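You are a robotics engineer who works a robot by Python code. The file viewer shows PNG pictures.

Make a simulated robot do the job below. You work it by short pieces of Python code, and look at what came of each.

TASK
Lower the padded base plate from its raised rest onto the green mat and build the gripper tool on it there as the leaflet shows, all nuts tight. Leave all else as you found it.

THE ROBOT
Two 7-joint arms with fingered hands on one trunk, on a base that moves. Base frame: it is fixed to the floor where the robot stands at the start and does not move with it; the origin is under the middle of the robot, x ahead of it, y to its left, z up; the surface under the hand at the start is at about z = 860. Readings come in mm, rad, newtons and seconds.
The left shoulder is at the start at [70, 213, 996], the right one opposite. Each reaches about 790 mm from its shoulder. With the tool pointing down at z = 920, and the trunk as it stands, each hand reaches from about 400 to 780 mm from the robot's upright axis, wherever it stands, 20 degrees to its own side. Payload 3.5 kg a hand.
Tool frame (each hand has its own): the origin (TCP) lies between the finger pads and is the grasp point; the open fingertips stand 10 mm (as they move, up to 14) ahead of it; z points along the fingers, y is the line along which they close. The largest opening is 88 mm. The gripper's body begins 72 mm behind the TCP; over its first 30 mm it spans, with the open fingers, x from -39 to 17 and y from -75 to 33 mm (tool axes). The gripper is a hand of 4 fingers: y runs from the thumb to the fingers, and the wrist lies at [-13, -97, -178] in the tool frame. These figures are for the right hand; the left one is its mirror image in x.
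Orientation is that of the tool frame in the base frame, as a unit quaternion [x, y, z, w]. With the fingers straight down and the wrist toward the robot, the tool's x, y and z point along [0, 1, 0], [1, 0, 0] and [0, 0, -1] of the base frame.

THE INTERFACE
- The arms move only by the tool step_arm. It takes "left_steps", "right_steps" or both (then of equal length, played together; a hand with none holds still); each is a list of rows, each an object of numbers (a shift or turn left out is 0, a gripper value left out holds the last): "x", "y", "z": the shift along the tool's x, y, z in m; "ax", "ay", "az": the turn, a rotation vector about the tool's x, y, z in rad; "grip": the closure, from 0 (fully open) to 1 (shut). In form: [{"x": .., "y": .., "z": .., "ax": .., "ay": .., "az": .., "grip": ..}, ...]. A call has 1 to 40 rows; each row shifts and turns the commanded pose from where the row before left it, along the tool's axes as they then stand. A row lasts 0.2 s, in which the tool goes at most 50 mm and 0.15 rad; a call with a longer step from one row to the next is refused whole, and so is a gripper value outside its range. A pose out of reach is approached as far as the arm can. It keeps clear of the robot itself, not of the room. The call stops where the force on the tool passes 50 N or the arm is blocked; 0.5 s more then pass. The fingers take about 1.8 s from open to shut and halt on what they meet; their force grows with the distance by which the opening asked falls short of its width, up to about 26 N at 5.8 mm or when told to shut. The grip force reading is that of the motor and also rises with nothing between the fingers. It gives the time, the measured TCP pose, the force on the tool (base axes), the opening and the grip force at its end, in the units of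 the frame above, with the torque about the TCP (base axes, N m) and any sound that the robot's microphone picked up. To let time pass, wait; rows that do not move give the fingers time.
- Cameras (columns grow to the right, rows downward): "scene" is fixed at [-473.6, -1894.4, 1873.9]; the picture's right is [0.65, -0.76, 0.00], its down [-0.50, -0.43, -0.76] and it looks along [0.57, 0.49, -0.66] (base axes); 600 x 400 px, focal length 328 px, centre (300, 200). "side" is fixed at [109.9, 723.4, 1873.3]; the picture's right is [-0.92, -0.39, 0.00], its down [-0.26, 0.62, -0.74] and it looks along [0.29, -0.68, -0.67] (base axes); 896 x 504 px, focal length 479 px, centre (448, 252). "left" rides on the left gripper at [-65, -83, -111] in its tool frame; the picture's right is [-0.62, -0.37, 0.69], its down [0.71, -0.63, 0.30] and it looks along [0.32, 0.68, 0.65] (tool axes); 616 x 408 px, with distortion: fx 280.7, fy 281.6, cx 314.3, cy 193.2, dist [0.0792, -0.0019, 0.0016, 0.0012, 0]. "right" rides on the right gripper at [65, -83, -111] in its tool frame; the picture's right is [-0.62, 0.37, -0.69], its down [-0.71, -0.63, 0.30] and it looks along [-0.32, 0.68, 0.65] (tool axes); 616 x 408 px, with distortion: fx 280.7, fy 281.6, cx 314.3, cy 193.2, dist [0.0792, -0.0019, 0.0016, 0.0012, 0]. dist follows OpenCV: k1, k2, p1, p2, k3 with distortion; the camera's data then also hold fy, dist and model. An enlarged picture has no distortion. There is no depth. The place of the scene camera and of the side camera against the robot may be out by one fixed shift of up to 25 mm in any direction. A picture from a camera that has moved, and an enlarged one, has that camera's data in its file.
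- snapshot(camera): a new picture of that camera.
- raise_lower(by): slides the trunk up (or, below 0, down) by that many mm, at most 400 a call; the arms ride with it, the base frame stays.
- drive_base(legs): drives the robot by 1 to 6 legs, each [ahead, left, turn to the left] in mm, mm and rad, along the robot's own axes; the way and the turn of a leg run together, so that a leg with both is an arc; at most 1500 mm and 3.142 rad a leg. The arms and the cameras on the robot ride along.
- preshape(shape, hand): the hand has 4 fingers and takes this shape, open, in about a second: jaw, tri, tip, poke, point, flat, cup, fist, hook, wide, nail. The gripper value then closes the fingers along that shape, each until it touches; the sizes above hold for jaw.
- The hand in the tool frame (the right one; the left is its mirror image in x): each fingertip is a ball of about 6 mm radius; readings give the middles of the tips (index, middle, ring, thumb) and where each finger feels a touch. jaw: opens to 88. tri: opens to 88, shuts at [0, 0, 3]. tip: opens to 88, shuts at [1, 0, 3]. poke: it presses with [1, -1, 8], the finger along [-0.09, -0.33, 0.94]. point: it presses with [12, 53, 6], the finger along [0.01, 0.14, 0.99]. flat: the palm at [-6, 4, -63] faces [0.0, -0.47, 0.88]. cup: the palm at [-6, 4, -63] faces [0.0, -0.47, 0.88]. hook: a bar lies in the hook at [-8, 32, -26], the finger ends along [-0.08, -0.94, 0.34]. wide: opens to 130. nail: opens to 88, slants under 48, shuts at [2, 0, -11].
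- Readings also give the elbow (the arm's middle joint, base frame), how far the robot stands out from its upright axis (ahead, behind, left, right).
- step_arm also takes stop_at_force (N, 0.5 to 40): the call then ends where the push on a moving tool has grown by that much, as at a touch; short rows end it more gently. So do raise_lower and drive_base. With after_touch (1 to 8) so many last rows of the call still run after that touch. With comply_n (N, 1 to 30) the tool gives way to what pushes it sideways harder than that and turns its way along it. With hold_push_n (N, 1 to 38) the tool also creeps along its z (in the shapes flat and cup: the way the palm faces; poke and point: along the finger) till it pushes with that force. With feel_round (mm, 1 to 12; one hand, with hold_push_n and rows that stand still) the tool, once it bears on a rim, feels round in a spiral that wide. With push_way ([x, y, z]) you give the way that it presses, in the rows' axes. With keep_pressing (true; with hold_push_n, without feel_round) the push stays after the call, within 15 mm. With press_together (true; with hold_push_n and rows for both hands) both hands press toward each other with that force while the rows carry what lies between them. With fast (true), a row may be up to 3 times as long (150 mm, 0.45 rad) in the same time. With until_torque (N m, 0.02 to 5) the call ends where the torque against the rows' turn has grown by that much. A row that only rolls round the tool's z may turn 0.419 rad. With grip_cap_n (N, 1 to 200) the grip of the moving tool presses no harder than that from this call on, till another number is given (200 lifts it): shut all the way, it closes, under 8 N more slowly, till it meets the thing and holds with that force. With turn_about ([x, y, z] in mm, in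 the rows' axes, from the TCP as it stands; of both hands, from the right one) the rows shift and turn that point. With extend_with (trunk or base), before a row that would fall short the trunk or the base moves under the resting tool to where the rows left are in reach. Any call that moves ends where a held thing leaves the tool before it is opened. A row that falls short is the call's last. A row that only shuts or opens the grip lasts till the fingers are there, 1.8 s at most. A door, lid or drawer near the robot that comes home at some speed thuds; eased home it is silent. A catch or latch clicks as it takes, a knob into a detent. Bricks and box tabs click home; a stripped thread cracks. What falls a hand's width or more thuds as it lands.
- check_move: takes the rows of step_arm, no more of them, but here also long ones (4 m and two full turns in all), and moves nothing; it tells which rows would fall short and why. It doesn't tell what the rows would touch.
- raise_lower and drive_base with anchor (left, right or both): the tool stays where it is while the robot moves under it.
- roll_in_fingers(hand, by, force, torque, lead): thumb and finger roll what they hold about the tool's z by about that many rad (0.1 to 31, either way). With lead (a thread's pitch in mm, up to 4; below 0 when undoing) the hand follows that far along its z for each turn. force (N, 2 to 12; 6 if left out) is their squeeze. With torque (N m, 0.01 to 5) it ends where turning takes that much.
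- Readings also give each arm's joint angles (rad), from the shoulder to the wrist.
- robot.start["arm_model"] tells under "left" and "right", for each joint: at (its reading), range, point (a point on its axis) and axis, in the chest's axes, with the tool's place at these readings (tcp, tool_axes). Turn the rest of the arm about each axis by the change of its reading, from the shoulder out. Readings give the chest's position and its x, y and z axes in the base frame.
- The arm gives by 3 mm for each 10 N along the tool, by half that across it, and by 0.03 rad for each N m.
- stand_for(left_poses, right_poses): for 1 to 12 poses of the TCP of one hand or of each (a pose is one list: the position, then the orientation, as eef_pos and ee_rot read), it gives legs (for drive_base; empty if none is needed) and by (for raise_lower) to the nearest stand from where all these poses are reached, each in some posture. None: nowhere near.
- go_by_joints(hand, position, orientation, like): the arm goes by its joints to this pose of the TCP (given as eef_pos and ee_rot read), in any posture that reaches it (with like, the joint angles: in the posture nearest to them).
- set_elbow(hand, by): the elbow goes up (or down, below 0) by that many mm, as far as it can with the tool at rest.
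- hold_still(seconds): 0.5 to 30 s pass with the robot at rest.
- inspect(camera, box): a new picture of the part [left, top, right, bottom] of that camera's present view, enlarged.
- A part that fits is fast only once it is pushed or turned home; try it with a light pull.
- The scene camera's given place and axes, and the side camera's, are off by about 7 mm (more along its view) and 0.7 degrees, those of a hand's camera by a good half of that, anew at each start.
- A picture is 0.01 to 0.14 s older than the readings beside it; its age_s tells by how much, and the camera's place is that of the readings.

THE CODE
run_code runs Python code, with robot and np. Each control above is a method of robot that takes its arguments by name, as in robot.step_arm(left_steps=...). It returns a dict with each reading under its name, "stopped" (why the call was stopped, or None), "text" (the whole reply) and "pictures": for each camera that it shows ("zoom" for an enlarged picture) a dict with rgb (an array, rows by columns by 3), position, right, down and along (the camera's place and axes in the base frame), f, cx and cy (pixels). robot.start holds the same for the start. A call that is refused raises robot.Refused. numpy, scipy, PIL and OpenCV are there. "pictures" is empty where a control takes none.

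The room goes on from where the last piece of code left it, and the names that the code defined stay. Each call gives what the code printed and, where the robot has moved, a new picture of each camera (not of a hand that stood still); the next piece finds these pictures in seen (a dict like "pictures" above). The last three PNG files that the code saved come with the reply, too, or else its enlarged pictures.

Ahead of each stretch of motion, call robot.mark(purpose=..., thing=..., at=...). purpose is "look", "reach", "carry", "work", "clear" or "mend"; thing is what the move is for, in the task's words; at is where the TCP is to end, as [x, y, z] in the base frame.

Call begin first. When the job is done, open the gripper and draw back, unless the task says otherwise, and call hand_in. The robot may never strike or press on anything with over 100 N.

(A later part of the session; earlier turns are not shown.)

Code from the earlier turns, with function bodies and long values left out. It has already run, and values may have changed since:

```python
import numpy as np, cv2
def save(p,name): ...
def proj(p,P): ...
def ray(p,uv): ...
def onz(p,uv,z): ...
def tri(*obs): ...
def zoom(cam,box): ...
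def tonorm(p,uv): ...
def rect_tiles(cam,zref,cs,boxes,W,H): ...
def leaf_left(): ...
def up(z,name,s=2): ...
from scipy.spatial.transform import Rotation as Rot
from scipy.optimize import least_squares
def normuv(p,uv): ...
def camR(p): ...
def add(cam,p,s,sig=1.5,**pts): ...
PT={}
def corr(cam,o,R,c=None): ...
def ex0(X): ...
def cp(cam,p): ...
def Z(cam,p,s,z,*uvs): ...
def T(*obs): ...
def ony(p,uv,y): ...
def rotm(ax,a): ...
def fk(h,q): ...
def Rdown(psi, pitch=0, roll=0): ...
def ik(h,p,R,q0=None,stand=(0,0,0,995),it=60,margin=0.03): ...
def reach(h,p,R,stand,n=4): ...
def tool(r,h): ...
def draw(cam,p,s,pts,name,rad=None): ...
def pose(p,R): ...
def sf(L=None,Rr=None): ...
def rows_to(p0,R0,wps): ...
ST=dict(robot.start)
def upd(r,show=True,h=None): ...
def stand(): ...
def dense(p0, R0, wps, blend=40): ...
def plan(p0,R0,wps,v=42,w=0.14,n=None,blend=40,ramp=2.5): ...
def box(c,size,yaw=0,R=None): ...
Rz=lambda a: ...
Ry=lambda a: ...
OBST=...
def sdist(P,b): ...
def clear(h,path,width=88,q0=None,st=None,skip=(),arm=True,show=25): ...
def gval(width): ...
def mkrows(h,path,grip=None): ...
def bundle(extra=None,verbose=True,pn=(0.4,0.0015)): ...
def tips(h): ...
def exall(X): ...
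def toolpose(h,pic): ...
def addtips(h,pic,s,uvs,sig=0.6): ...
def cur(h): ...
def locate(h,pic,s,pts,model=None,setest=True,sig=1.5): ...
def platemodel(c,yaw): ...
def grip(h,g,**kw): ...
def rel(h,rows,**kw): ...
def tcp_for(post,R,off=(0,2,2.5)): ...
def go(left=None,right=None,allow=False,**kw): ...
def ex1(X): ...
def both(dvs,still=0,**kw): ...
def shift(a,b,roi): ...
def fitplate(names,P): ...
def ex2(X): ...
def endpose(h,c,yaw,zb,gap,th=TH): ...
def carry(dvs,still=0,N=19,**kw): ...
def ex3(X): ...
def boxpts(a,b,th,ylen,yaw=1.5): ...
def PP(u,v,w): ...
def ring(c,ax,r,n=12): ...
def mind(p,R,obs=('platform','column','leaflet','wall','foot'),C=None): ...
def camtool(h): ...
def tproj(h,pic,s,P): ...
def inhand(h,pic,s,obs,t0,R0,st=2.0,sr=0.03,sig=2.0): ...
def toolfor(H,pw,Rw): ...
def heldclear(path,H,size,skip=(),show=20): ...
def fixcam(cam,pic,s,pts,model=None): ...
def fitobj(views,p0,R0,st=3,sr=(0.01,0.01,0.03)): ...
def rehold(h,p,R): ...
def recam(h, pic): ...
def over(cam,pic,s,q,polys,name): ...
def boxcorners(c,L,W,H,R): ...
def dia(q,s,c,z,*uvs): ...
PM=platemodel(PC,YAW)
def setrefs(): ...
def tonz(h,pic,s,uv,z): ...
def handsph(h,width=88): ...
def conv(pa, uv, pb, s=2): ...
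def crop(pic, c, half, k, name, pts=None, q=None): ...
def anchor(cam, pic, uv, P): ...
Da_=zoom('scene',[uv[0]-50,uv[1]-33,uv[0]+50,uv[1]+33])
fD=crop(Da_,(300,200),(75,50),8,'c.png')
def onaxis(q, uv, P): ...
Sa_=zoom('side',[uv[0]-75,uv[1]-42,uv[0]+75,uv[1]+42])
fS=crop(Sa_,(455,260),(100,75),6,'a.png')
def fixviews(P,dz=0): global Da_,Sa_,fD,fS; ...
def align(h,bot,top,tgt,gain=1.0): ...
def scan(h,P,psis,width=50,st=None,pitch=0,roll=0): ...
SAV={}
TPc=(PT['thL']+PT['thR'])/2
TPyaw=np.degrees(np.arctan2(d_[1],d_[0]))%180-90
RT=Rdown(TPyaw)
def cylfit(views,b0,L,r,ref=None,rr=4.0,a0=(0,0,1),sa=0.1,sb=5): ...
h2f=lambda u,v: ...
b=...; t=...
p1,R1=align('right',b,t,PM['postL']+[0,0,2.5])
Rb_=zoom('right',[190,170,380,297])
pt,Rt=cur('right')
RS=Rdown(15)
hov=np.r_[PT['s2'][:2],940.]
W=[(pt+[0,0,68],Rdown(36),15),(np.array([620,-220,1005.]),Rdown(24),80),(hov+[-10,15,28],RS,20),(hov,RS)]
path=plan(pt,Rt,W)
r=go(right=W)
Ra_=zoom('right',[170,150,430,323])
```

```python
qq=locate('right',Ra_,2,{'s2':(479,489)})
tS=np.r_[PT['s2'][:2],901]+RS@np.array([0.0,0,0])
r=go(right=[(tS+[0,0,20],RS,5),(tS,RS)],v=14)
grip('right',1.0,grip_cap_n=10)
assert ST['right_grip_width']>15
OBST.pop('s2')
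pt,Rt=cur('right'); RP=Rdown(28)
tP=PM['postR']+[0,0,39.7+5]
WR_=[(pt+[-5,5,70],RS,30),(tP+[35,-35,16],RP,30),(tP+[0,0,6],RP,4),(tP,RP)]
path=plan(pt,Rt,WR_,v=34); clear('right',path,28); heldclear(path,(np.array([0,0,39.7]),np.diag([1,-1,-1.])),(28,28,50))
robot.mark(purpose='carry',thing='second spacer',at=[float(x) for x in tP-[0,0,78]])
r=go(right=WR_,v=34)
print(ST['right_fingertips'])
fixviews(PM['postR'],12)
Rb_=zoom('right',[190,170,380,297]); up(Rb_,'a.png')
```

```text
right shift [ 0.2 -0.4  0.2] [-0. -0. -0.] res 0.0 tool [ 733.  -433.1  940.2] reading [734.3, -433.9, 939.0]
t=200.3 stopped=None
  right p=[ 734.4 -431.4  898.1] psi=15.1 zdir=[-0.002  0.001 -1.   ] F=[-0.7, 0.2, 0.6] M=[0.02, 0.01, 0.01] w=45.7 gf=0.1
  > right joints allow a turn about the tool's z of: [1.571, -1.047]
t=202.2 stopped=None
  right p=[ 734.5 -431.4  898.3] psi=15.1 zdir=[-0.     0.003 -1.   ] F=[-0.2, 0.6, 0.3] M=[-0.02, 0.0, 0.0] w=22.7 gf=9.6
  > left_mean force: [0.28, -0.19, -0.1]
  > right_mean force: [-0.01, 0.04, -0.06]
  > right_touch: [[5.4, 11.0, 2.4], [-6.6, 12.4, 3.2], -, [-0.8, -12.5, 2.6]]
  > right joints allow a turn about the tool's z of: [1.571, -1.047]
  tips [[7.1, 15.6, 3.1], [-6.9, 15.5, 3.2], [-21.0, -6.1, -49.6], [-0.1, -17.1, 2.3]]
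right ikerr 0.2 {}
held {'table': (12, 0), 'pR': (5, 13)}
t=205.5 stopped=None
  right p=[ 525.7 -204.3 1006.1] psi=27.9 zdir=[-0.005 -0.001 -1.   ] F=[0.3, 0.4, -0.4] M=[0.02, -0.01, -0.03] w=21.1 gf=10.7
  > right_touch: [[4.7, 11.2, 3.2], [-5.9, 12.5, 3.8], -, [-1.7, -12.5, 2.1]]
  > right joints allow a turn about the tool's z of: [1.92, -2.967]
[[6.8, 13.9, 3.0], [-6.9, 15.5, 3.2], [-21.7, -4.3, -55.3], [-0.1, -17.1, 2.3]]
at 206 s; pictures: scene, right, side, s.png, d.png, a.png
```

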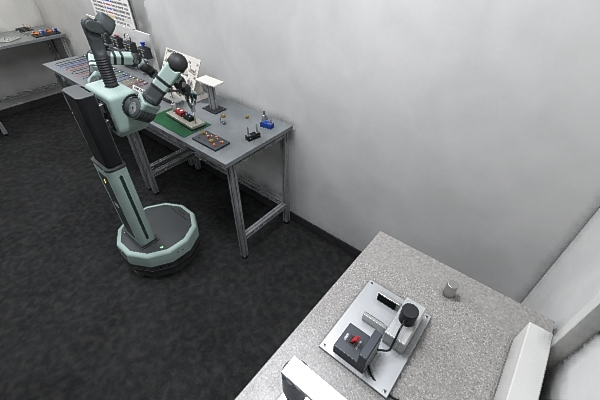

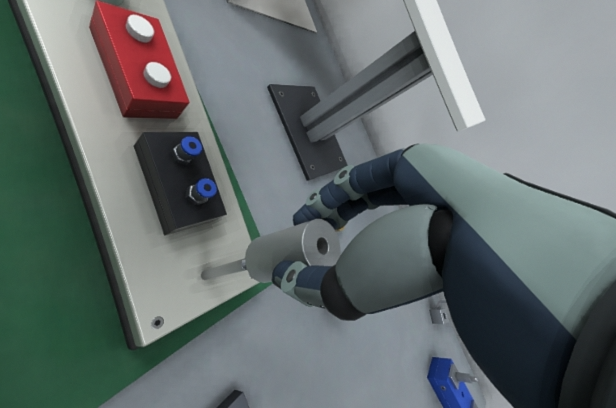

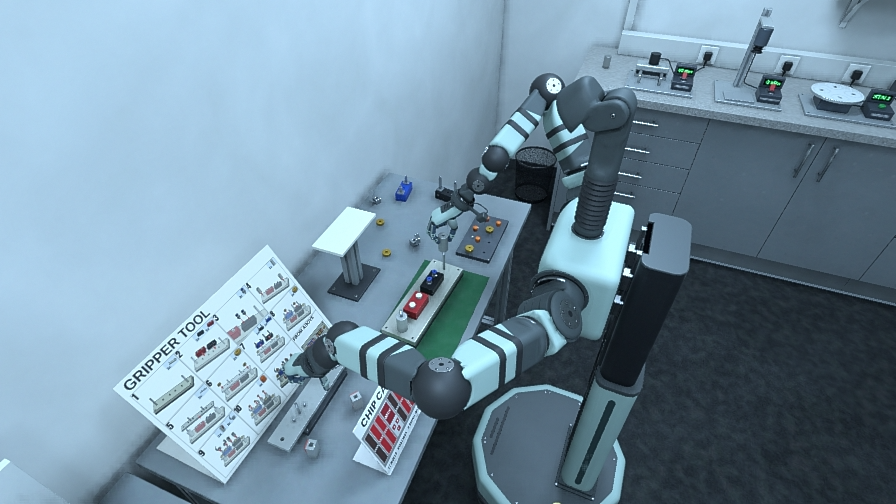

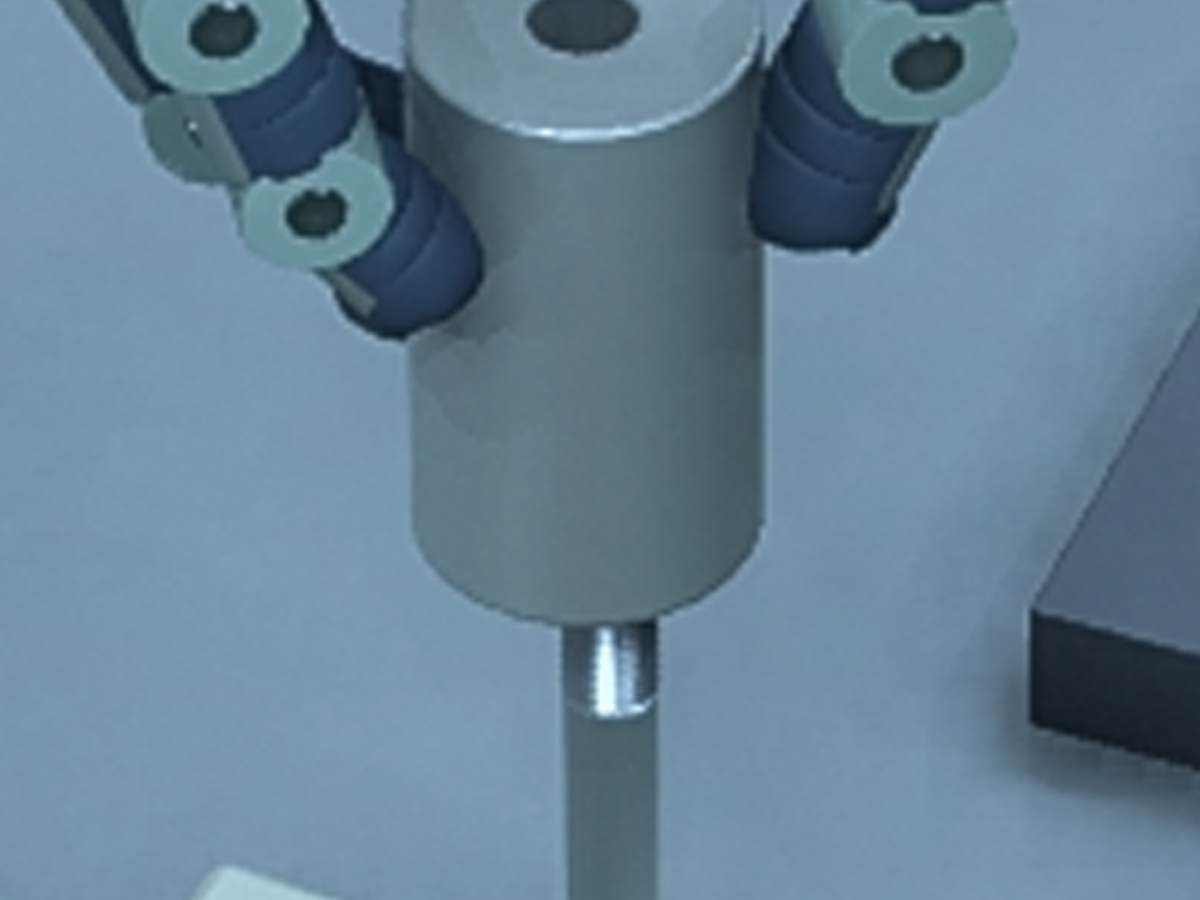

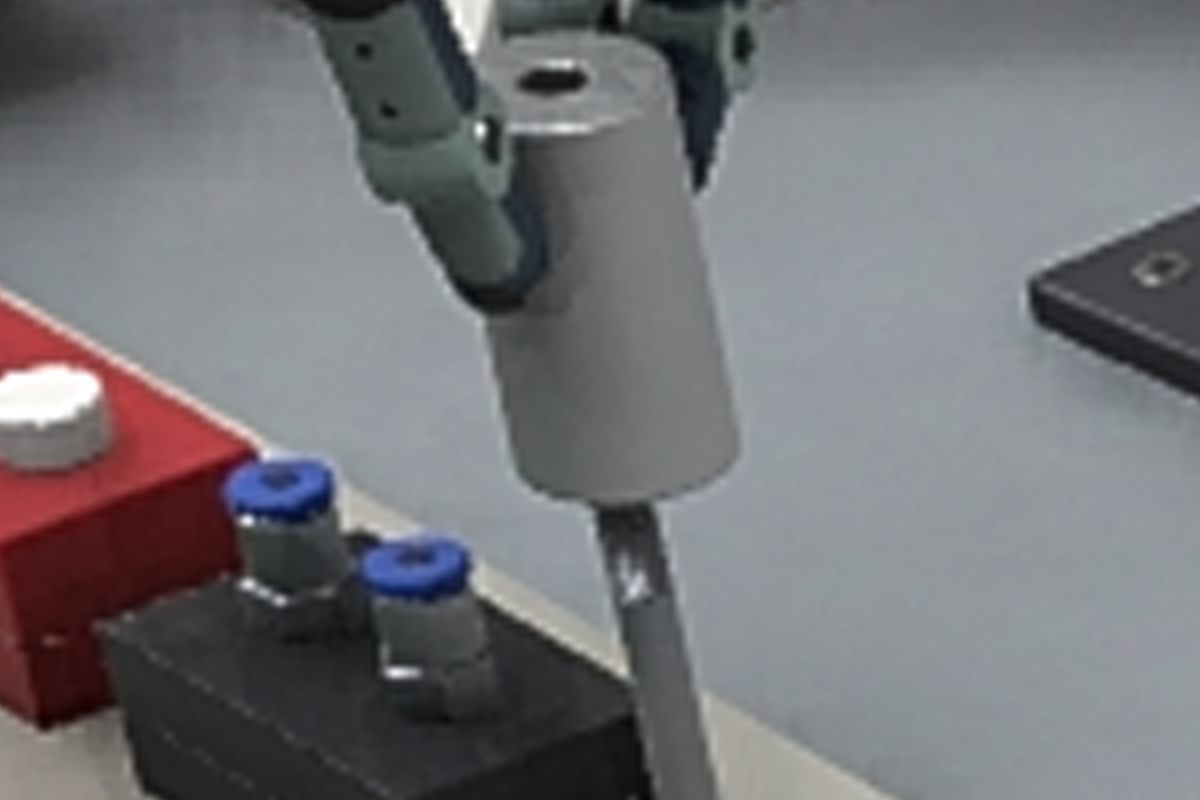

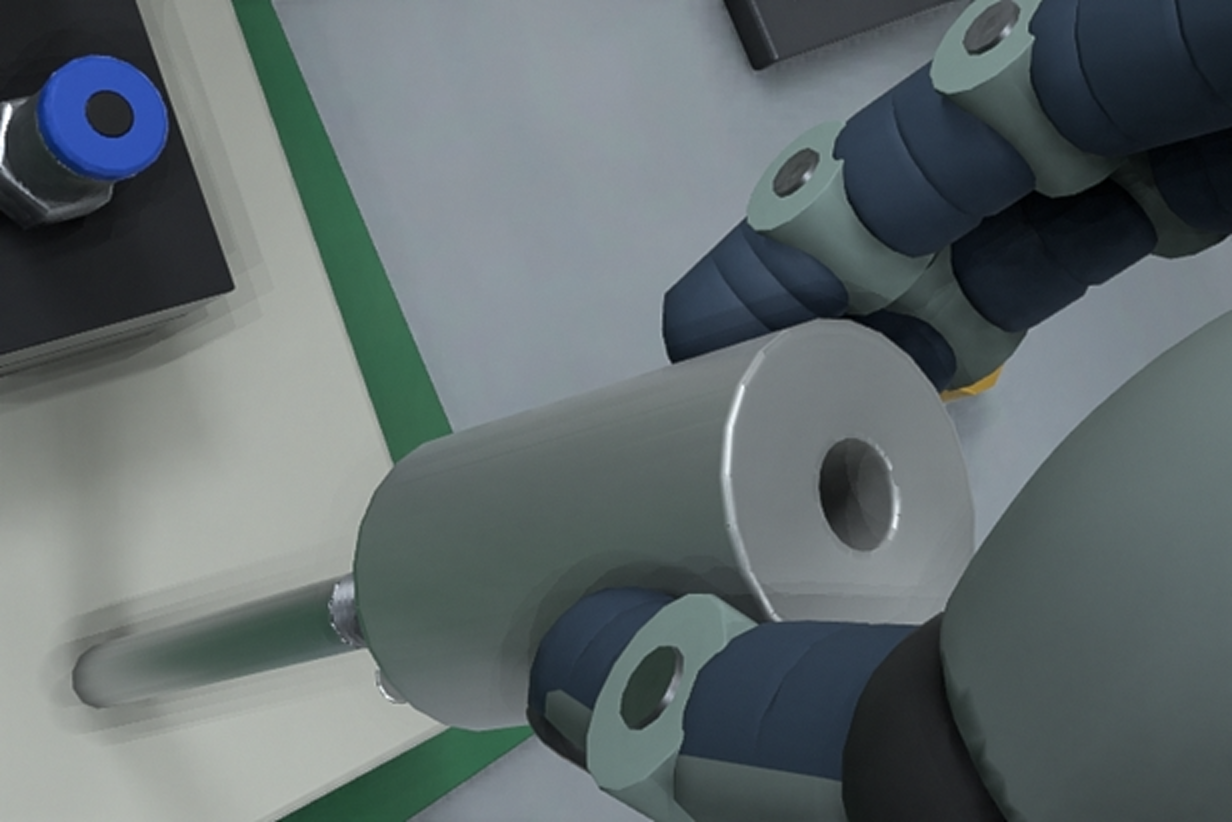

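```python
PM['ftR']=PM['hR']+[0,0,20.5]; PM['ftL']=PM['hL']+[0,0,20.5]
b,t=cylfit([(cp('side',Sa_),fS,dict(side=[(410,370),(413,510),(766,290),(765,505)],top=(583,20),rim0=[(470,598),(590,626),(710,594)],ref=[(563,730),(568,890),(658,730),(658,890)]),0.2,0.7),
 (cp('scene',Da_),fD,dict(side=[(491,340),(514,455),(700,220),(737,420)],top=(553,78),rim0=[(560,497),(690,491)],ref=[(622,640),(653,790),(682,630),(717,790)]),0.4,1.0),
 (recam('right',Rb_),h2f,dict(side=[(470,429),(660,368),(515,726)],top=(859,494),rim0=[(355,565),(372,650),(440,722),(392,468)],ref=[(150,627),(320,582),(130,702),(330,655)],refpt=[(PM['ftR'],(109,113)),(PM['bFRt'],(233,289))]),0.2,1.5)],
 PM['postR']+[0,0,4],50,13.9,ref=PM['postR'])
```

```text
view 0 [-0.01 -0.03  0.09 -0.03 -0.18 -0.42 -0.25 -0.35  0.02 -0.09 -0.06  0.04
 -0.08] shift [ 0.11  0.53 -0.38]
   view 1 [-0.28 -0.21  0.12 -0.11 -0.19  0.1  -0.33 -0.36 -0.19  0.09  0.06  0.09] shift [ 0.01 -0.53 -0.95]
   view 2 [ 0.01  0.08  0.04  0.01 -0.37 -0.08 -0.13  0.03 -0.06  0.08  0.16  0.
 -0.09 -0.01  0.17 -0.14 -0.08] shift [-0.14  1.52 -1.69]
bottom [ 526.74 -204.51  968.17] tilt deg [ 0.53 -1.19] sd [0.14 0.14 0.34] [0.25 0.24] off [ 1.92 -0.51  3.77]
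at 206 s; pictures: none, as the robot has not moved
```

```python
p1,R1=align('right',b,t,PM['postR']+[0,0,2.0])
r=go(right=[(p1,R1,1),(p1-[0,0,11],R1)],v=3,w=0.03,stop_at_force=4,allow=True)
if not r['stopped']:
    r=go(right=[(p1-[0,0,76.5],R1)],v=5,stop_at_force=5,allow=True)
print(ST['right_fingertips'])
fixviews(PM['postR'],-45)
pl_=robot.snapshot(camera='left')['pictures']['left']
La_=zoom('left',[230,40,616,408]); up(La_,'a.png')
ql=recam('left',La_)
for nme in ['thL','thR','tsL','tsR']: print(nme,(proj(ql,PT[nme])*2).round(0))
```

```text
t=207.1 stopped=None
  right p=[ 521.3 -201.8  993.8] psi=27.9 zdir=[ 0.006 -0.02  -1.   ] F=[-0.4, 1.0, -0.7] M=[0.02, 0.01, 0.01] w=20.1 gf=9.8
  > right_touch: [[6.2, 11.3, 2.8], [-6.7, 12.7, 2.9], -, [-1.4, -13.3, 2.0]]
  > right joints allow a turn about the tool's z of: [1.745, -2.967]
t=210.6 stopped=None
  right p=[ 523.2 -202.5  927.7] psi=27.9 zdir=[ 0.009 -0.02  -1.   ] F=[0.1, -1.4, 2.4] M=[0.01, 0.01, 0.0] w=20.3 gf=9.9
  > right_touch: [[6.0, 10.3, 3.3], [-7.0, 13.3, 2.9], -, [-0.7, -12.9, 1.7]]
  > right joints allow a turn about the tool's z of: [2.269, -2.967]
[[8.5, 13.4, 3.4], [-8.2, 15.7, 2.4], [-21.7, -4.3, -55.3], [-0.1, -17.1, 2.3]]
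thL [387. 748.]
thR [1068.  128.]
tsL [396. 631.]
tsR [741. 288.]
at 211 s; pictures: scene, right, side, s.png, d.png, a.png
```

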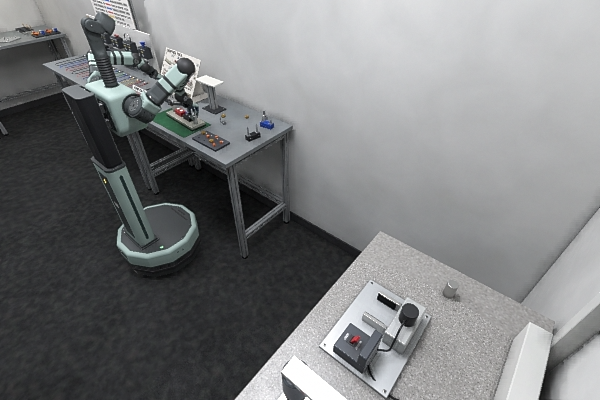

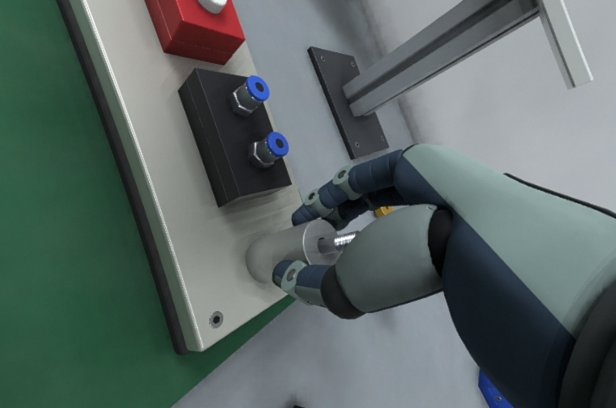

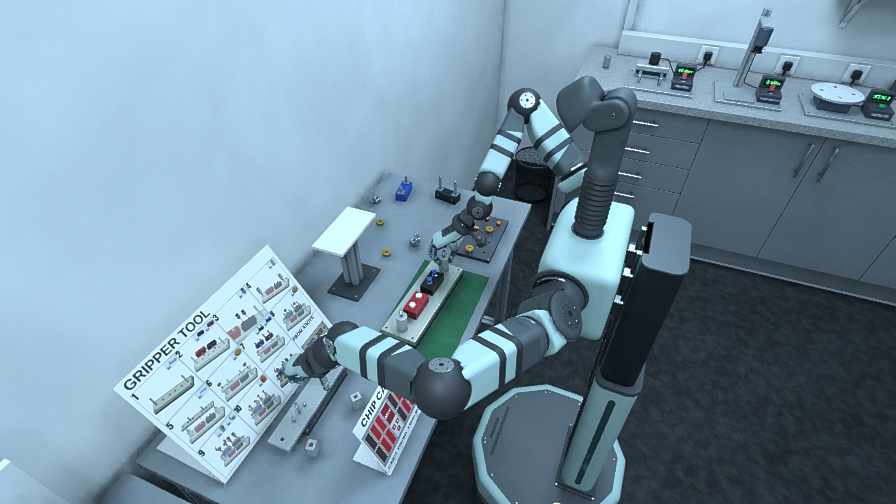

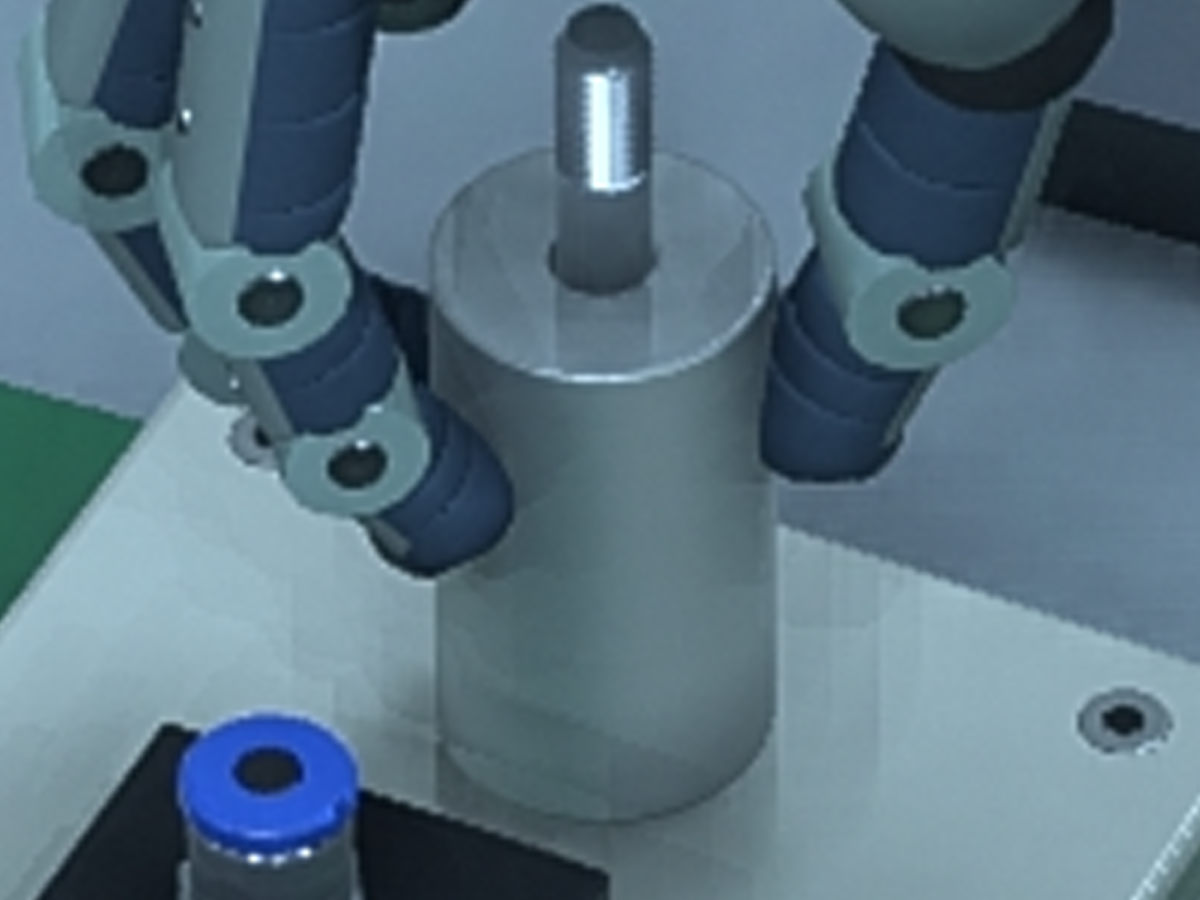

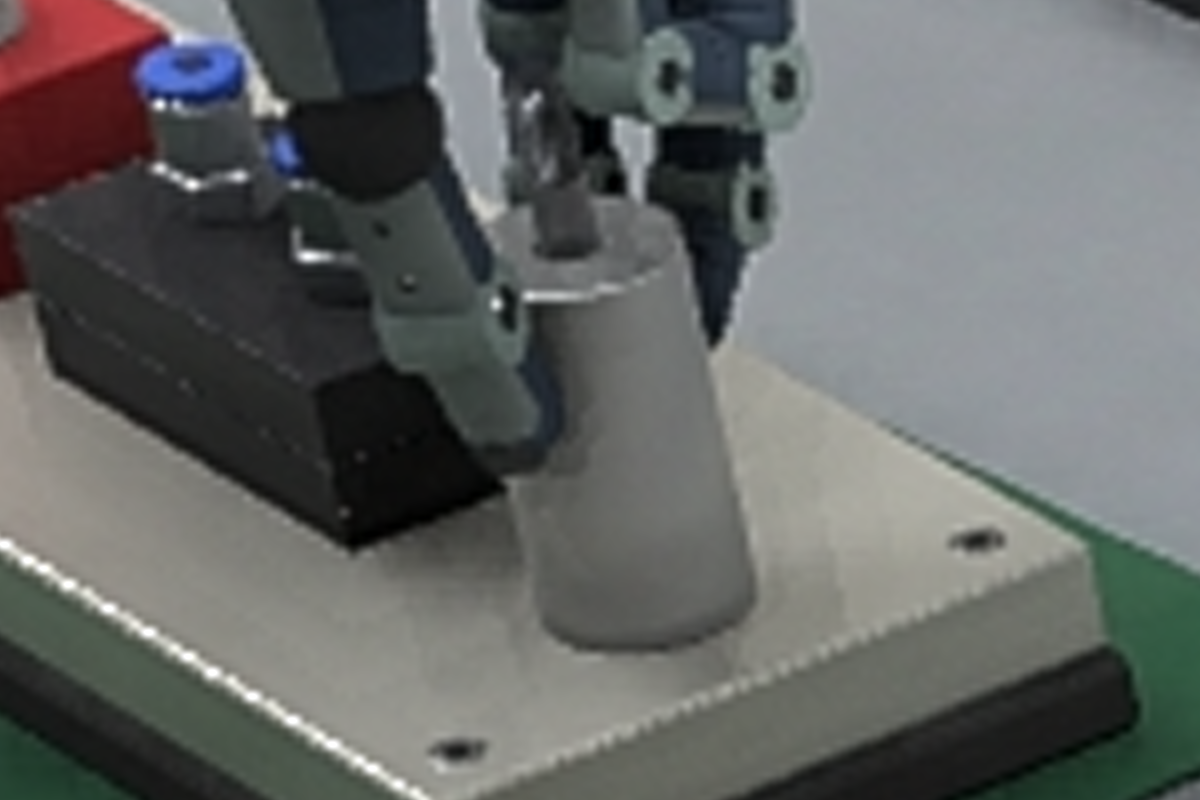

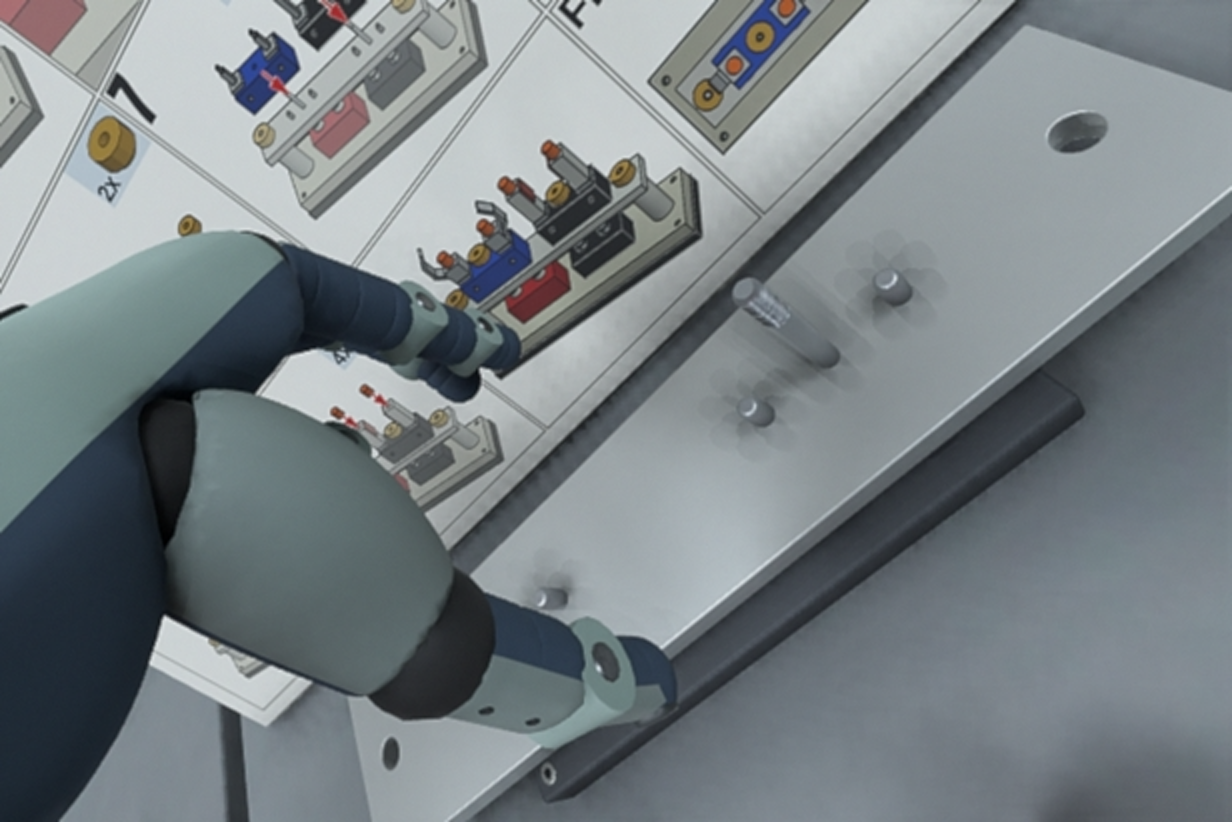

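```python
ql=locate('left',La_,2,{'thL':(391,753),'thR':(1076,131),'tsR':(744,292)})
RTP=Rz(np.radians(TPyaw)) if False else Rot.from_euler('z',TPyaw,degrees=True).as_matrix()
def tpf(X): return (RTP.T@(np.array(X)-TPc)).round(1)
for nme,uv in dict(cornerFR=(1024,25),far1=(700,343),far2=(480,565),near1=(1200,220),near2=(900,455),near3=(690,625),near4=(460,805),endR=(1200,84),endL=(360,750),stud=(826,355),dw1=(898,293),dw2=(763,416),dw3=(560,599)).items():
    print(nme,tpf(onz(ql,np.array(uv)/2,893.4)))
Lb_=zoom('left',[430,170,616,294]); up(Lb_,'a.png')
uv=proj(cp('scene',seen['scene']),TPc); print(uv)
uv=proj(cp('side',seen['side']),PT['thL']); Sb_=zoom('side',[uv[0]-40,uv[1]-60,uv[0]+110,uv[1]+24]); up(Sb_,'b.png',1.5)
```

```text
left shift [-0.2 -0.6  1. ] [ 0.07 -0.02  0.05] res 1.1 tool [639.2 284.7 938.8] reading [639.9, 285.8, 938.0]
cornerFR [  26.4 -137.5    0. ]
far1 [ 27.3 -38.4   0. ]
far2 [26.6 59.9  0. ]
near1 [ -27.8 -116.8    0. ]
near2 [-26.8 -53.5   0. ]
near3 [-26.8   7.5   0. ]
near4 [-25.5  97.8   0. ]
endR [  -9.6 -137.3    0. ]
endL [  8.1 136.4   0. ]
stud [  0.4 -58.1   0. ]
dw1 [ -0.2 -78.1   0. ]
dw2 [ -0.3 -37.9   0. ]
dw3 [ 0.  37.8  0. ]
[167.63523447  95.4575317 ]
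at 211 s; pictures: a.png, b.png
```

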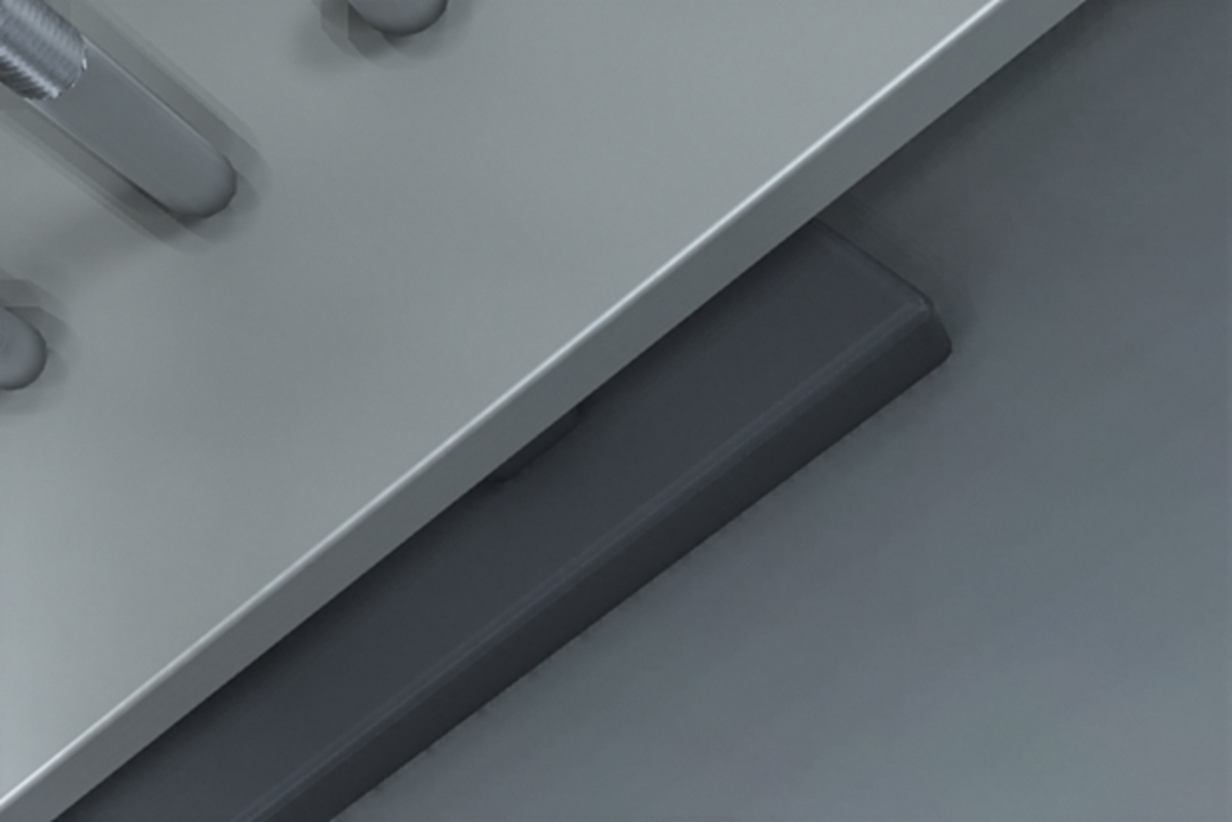

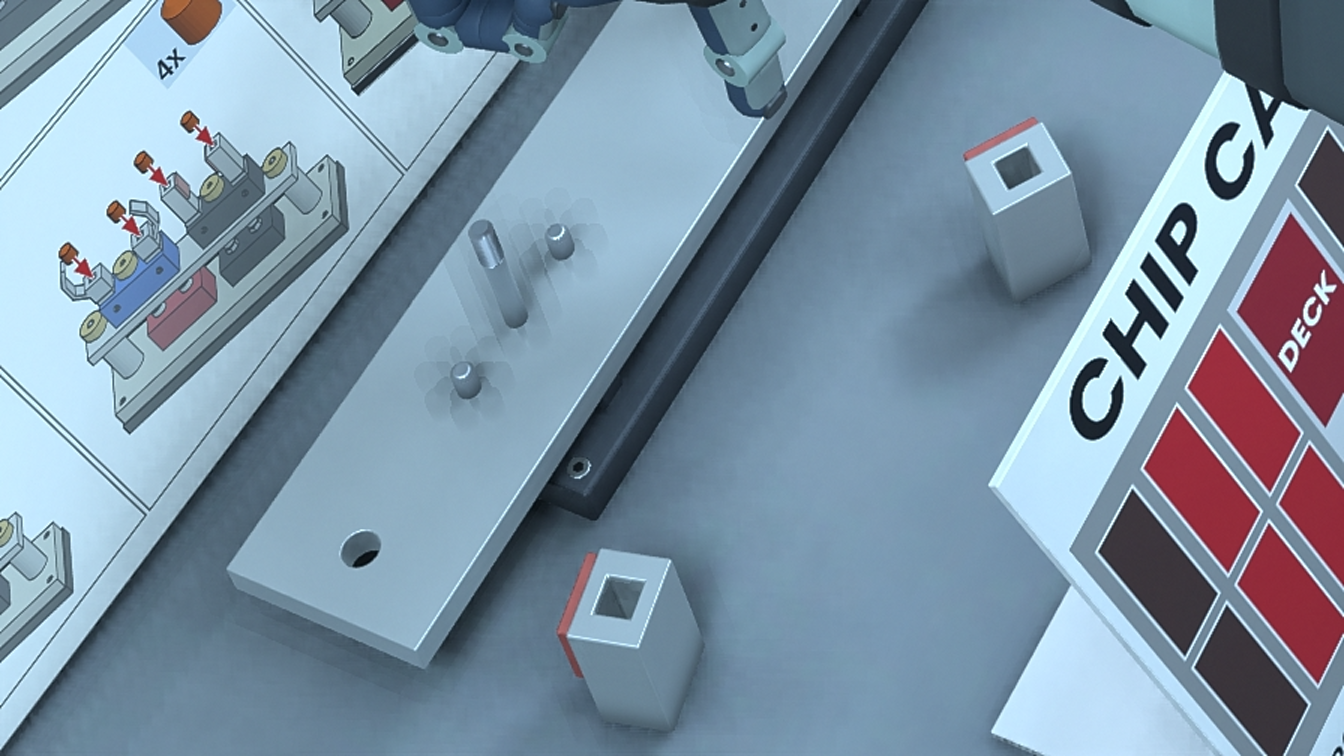

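```python
qb=recam('left',Lb_)
def onplane(q,uv,P,n):
    o,d=ray(q,np.array(uv,float)); return o+d*((np.array(P)-o)@n)/(d@n)
Pn=TPc+RTP@np.array([-26.6,0,0])
for uv in ((600,323),(600,385),(200,643),(200,705)): print(tpf(onplane(qb,np.array(uv)/2,Pn,RTP[:,0])))
print('stand',tpf(onz(qb,np.array([950,350])/2,861.5)))
qs_=anchor('side',Sb_,np.array([360,549])/1.5,PT['thL'])
c=onz(qs_,np.array([418,651])/1.5,893.4); print(tpf(c),tpf(onaxis(qs_,np.array([428,668])/1.5,c)),tpf(onz(qs_,np.array([228,569])/1.5,893.4)))
print('hole',np.linalg.norm(onz(qs_,np.array([341,553])/1.5,893.4)-onz(qs_,np.array([380,545])/1.5,893.4)))
print('dowel top',tpf(onaxis(qs_,np.array([463,369])/1.5,TPc+RTP@[0,78,0])),'stud top',tpf(onaxis(qs_,np.array([481,229])/1.5,TPc+RTP@[0,58,0])))
G1=np.array([onz(qs_,np.array(uv)/1.5,904.5) for uv in ((967,163),(1041,121),(1072,171),(993,213))]); print(G1.round(1),G1.mean(0))
G2=np.array([onz(qs_,np.array(uv)/1.5,904.5) for uv in ((598,549),(670,559),(640,647),(566,635))]); print(G2.round(1),G2.mean(0))
SAV['Sb']=Sb_
```

```text
[-26.6 -69.1  -1. ]
[-26.6 -66.3 -11.3]
[-26.6 -34.2  -0.5]
[-26.6 -28.9 -11.5]
stand [-33.5 -84.4 -31.9]
[-27.6 137.8   0. ] [-27.8 137.5  -9.1] [ 26.1 137.7   0. ]
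hole 8.996168632129967
dowel top [-0.3 77.6  8.7] stud top [-0.2 57.8 41.7]
[[551.2 266.9 904.5]
 [540.2 249.2 904.5]
 [525.6 258.4 904.5]
 [537.8 276.3 904.5]] [538.6842784  262.73281097 904.5       ]
[[577.1 388.  904.5]
 [560.1 383.4 904.5]
 [554.3 403.9 904.5]
 [571.7 408.2 904.5]] [565.79345134 395.88131271 904.5       ]
at 211 s; pictures: none, as the robot has not moved
```

```python
OBST['spR']=box(np.r_[PM['postR'][:2],915.7],(28,28,50))
pt,Rt=cur('right')
RN=Rdown(20); hov=np.r_[PT['n2'][:2],905.]
W=[(pt+[0,0,66],Rdown(27),15),(np.array([690,-290,995.]),Rdown(22),80),(hov+[-10,5,32],RN,20),(hov,RN)]
path=plan(pt,Rt,W); clear('right',path,46)
tT=TPc+[0,0,-2.9]
robot.mark(purpose='clear',thing='second spacer',at=[float(x) for x in W[0][0]])
grip('right',gval(46))
robot.mark(purpose='reach',thing='top plate',at=[float(x) for x in tT])
r=go(right=W,left=[(tT+[0,0,20],RT,5),(tT,RT)],gl=gval(70))
La_=zoom('left',[230,40,616,408]); up(La_,'a.png')
ql=recam('left',La_)
for nme in ['thL','thR','tsL','tsR']: print(nme,(proj(ql,PT[nme])*2).round(0))
print(ST['left_fingertips'])
```

```text
right ikerr 0.2 {'pR': (12, 'curl', 0), 'spR': (4, 'tip', 0)}
t=212.2 stopped=None
  right p=[ 523.1 -202.5  927.3] psi=27.9 zdir=[ 0.006 -0.02  -1.   ] F=[-0.4, 0.3, -0.6] M=[0.0, -0.02, -0.01] w=45.1 gf=0.1
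  > left_mean force: [-0.03, 0.13, -0.05]
  > right_mean force: [0.17, 0.03, 0.36]
  > right joints allow a turn about the tool's z of: [2.269, -2.967]
  tips [[7.7, 28.3, 3.3], [-8.9, 29.9, 2.3], [-20.5, -6.2, -47.4], [-0.1, -28.8, 3.3]]
t=215.1 stopped=None
  left p=[637.  284.4 890. ] psi=1.5 zdir=[ 0.001 -0.001 -1.   ] F=[0.1, -0.5, 1.2] M=[-0.02, 0.02, -0.03] w=69.3 gf=0.0
  right p=[ 818.8 -344.4  899.9] psi=20.3 zdir=[-0.002  0.001 -1.   ] F=[0.8, -0.9, 0.4] M=[0.04, 0.0, 0.01] w=45.8 gf=0.0
  > left joints allow a turn about the tool's z of: [1.92, -1.92]
  > right joints allow a turn about the tool's z of: [0.873, -0.349]
  est reset [ 0.6 -0.2 -5.1]
thL [245. 765.]
thR [1029.  -36.]
tsL [204. 626.]
tsR [588. 166.]
[[-7.7, 40.4, 3.5], [7.1, 40.6, 3.3], [20.9, -5.6, -45.6], [0.2, -41.7, 1.8]]
at 215 s; pictures: scene, right, left, side, a.png
```

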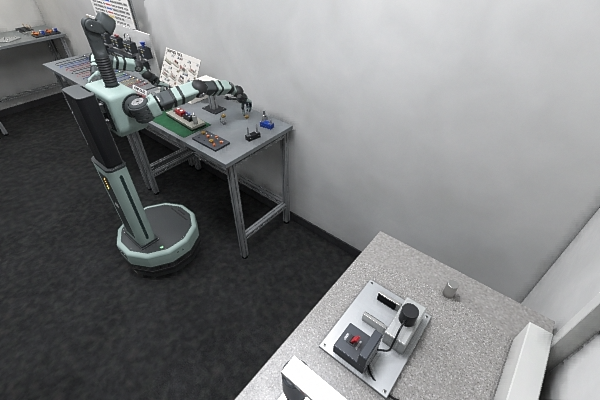

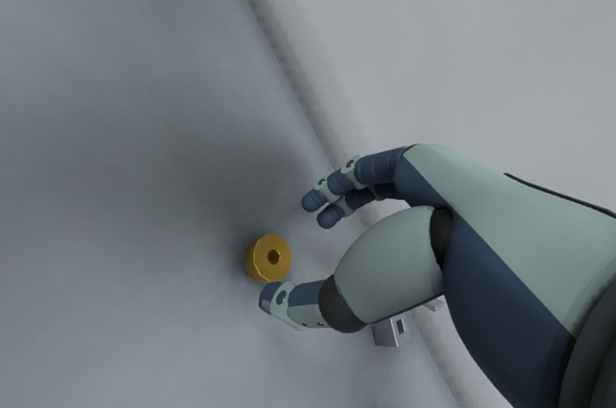

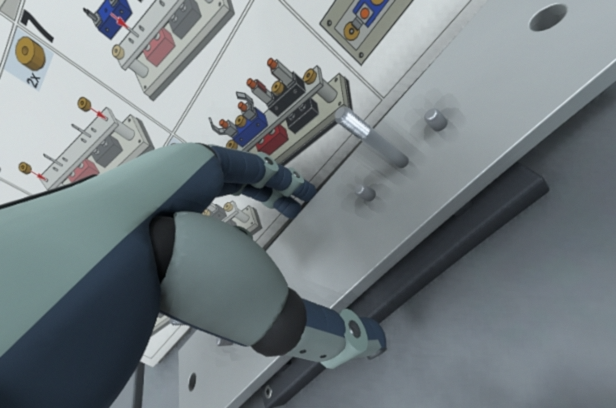

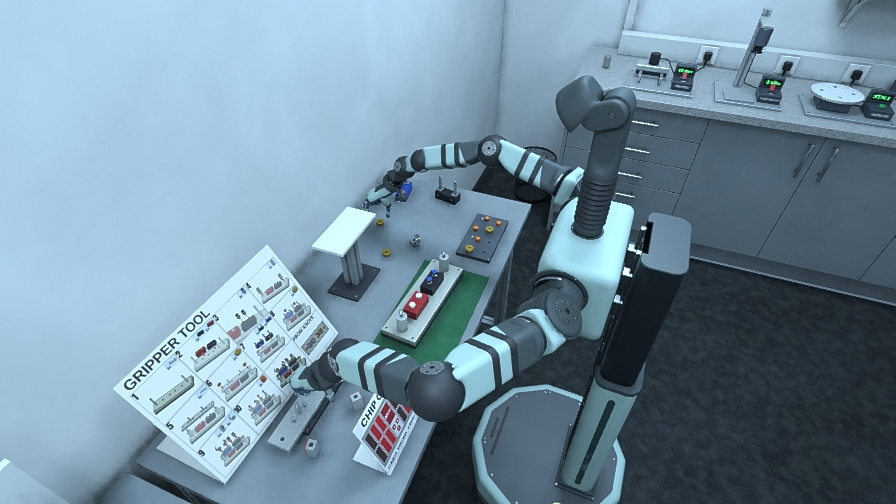

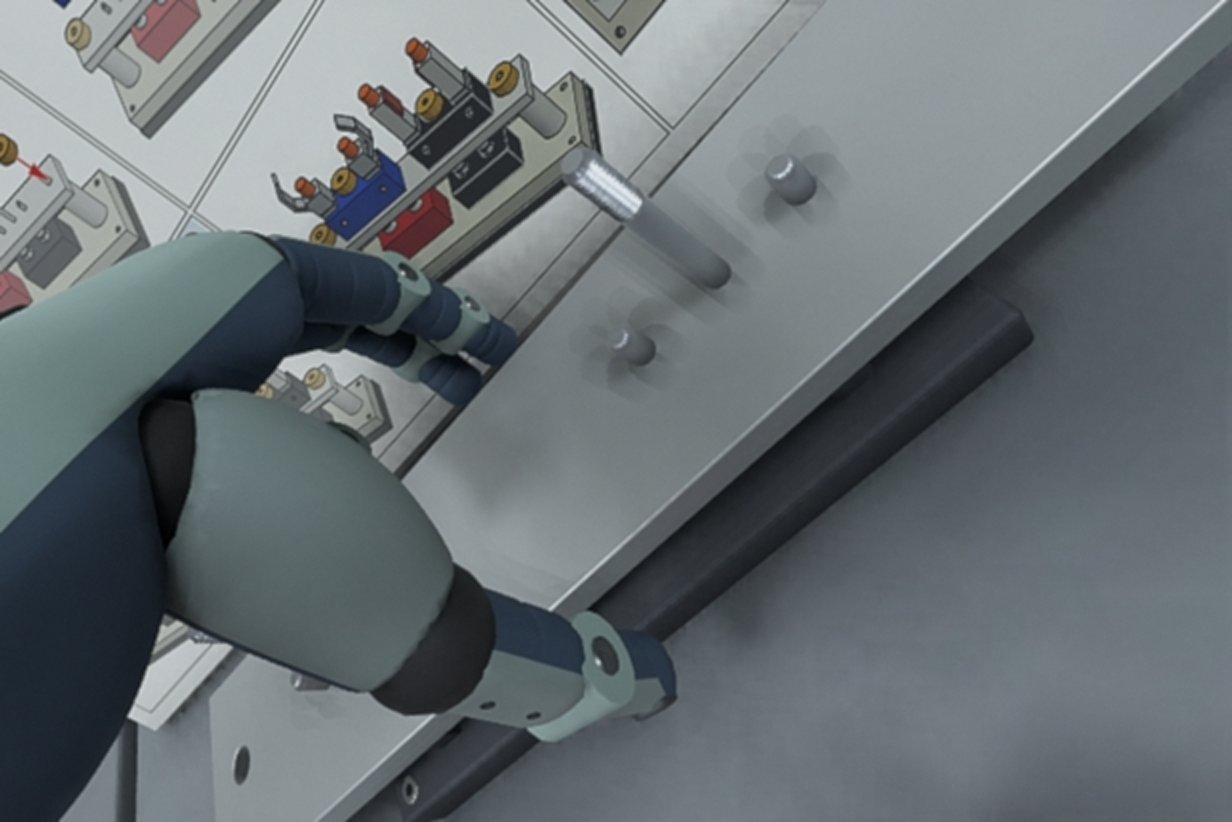

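```python
Lb_=zoom('left',[480,0,616,90]); up(Lb_,'a.png')
TPM={'thL':TPc+RTP@[0,122,0],'thR':TPc+RTP@[0,-122,0],'tsL':TPc+RTP@[0,58,41.5],'tsR':TPc+RTP@[0,-58,41.5]}
for k_,v_ in (('dA',78),('dB',38),('dC',-38),('dD',-78)): TPM[k_]=TPc+RTP@[0,v_,8.8]
print(proj(recam('left',Lb_),TPM['thR'])*2)
ql=locate('left',La_,2,{'thL':(241,765),'tsR':(577,166),'dC':(621,341),'dD':(779,167)},model=TPM,setest=False)
print(proj(ql,TPM['thR'])*2, conv(La_,proj(ql,TPM['thR'])*2,Lb_))
```

```text
[655.11931649 173.22333977]
left shift [ 1.2 -0.5  0.8] [ 0.01 -0.04  0.07] res 2.3 tool [637.5 283.6 890. ] reading [637.0, 284.4, 890.0]
[1018.59567799  -33.53949266] (np.float64(615.1663047038871), np.float64(181.63819038949782))
at 215 s; pictures: a.png
```

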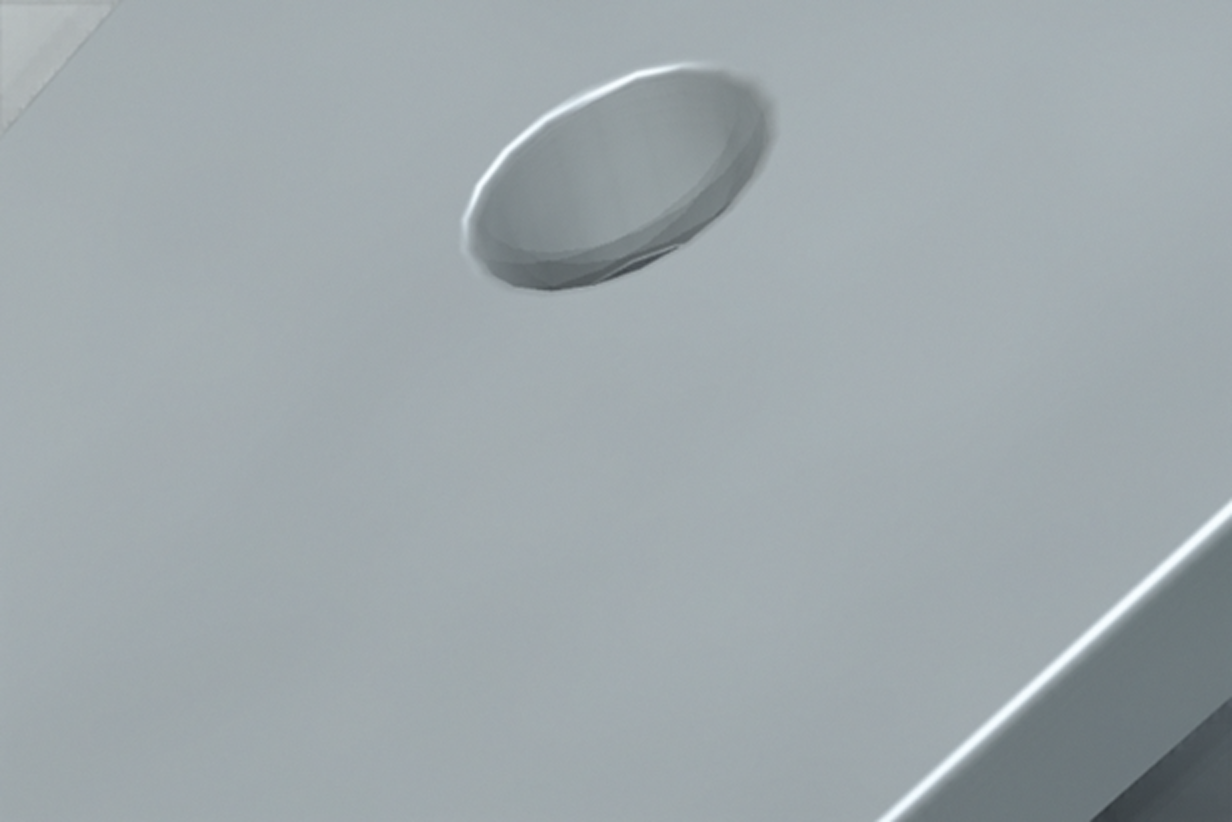

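```python
ql=locate('left',La_,2,{'thL':(241,765),'tsR':(577,166),'dC':(621,341),'dD':(779,167),'thR':conv(Lb_,(620,178),La_)},model=TPM)
grip('left',1.0,grip_cap_n=20)
pl,Rl=cur('left')
robot.mark(purpose='carry',thing='top plate',at=[float(x) for x in PP(0,0,57)])
r=go(left=[(pl+[0,0,25],Rl)],v=8)
print(ST['left_fingertips'])
La_=zoom('left',[150,0,616,408]); up(La_,'a.png')
ql=recam('left',La_)
for nme in TPM: print(nme,(proj(ql,TPM[nme]+[0,0,25])*2).round(0))
```

```text
left shift [ 1.3 -0.6  0.7] [ 0.03 -0.04  0.1 ] res 2.3 tool [637.6 283.7 889.9] reading [637.0, 284.4, 890.0]
t=217.2 stopped=None
  left p=[637.5 284.2 890.1] psi=1.6 zdir=[-0.003 -0.    -1.   ] F=[-1.2, 1.1, -0.5] M=[-0.02, -0.03, 0.03] w=44.6 gf=20.2
  > left_mean force: [0.22, 0.21, 0.01]
  > left_touch: [[-8.1, 26.8, 2.6], [7.0, 27.5, 3.5], -, [0.4, -27.5, 3.0]]
  > right_mean force: [-0.11, 0.07, 0.02]
  > left joints allow a turn about the tool's z of: [1.92, -1.92]
  tips [[-8.5, 29.9, 3.1], [7.4, 30.7, 2.8], [21.1, -6.4, -52.8], [-0.4, -30.7, 3.1]]
t=218.6 stopped=None
  left p=[637.4 283.5 914.6] psi=1.6 zdir=[-0.001 -0.001 -1.   ] F=[-0.6, 0.1, -4.4] M=[-0.03, 0.02, -0.03] w=43.9 gf=19.8
  > left_touch: [[-7.5, 27.5, 3.1], [7.4, 27.3, 3.7], -, [-0.3, -27.0, 3.5]]
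  > left joints allow a turn about the tool's z of: [1.92, -2.094]
[[-8.5, 29.9, 3.1], [7.4, 30.7, 2.8], [21.0, -3.8, -54.5], [-0.4, -30.7, 3.1]]
thL [336. 771.]
thR [1040.   47.]
tsL [298. 648.]
tsR [641. 229.]
dA [385. 693.]
dB [469. 604.]
dC [676. 384.]
dD [823. 229.]
at 219 s; pictures: scene, left, side, a.png
```

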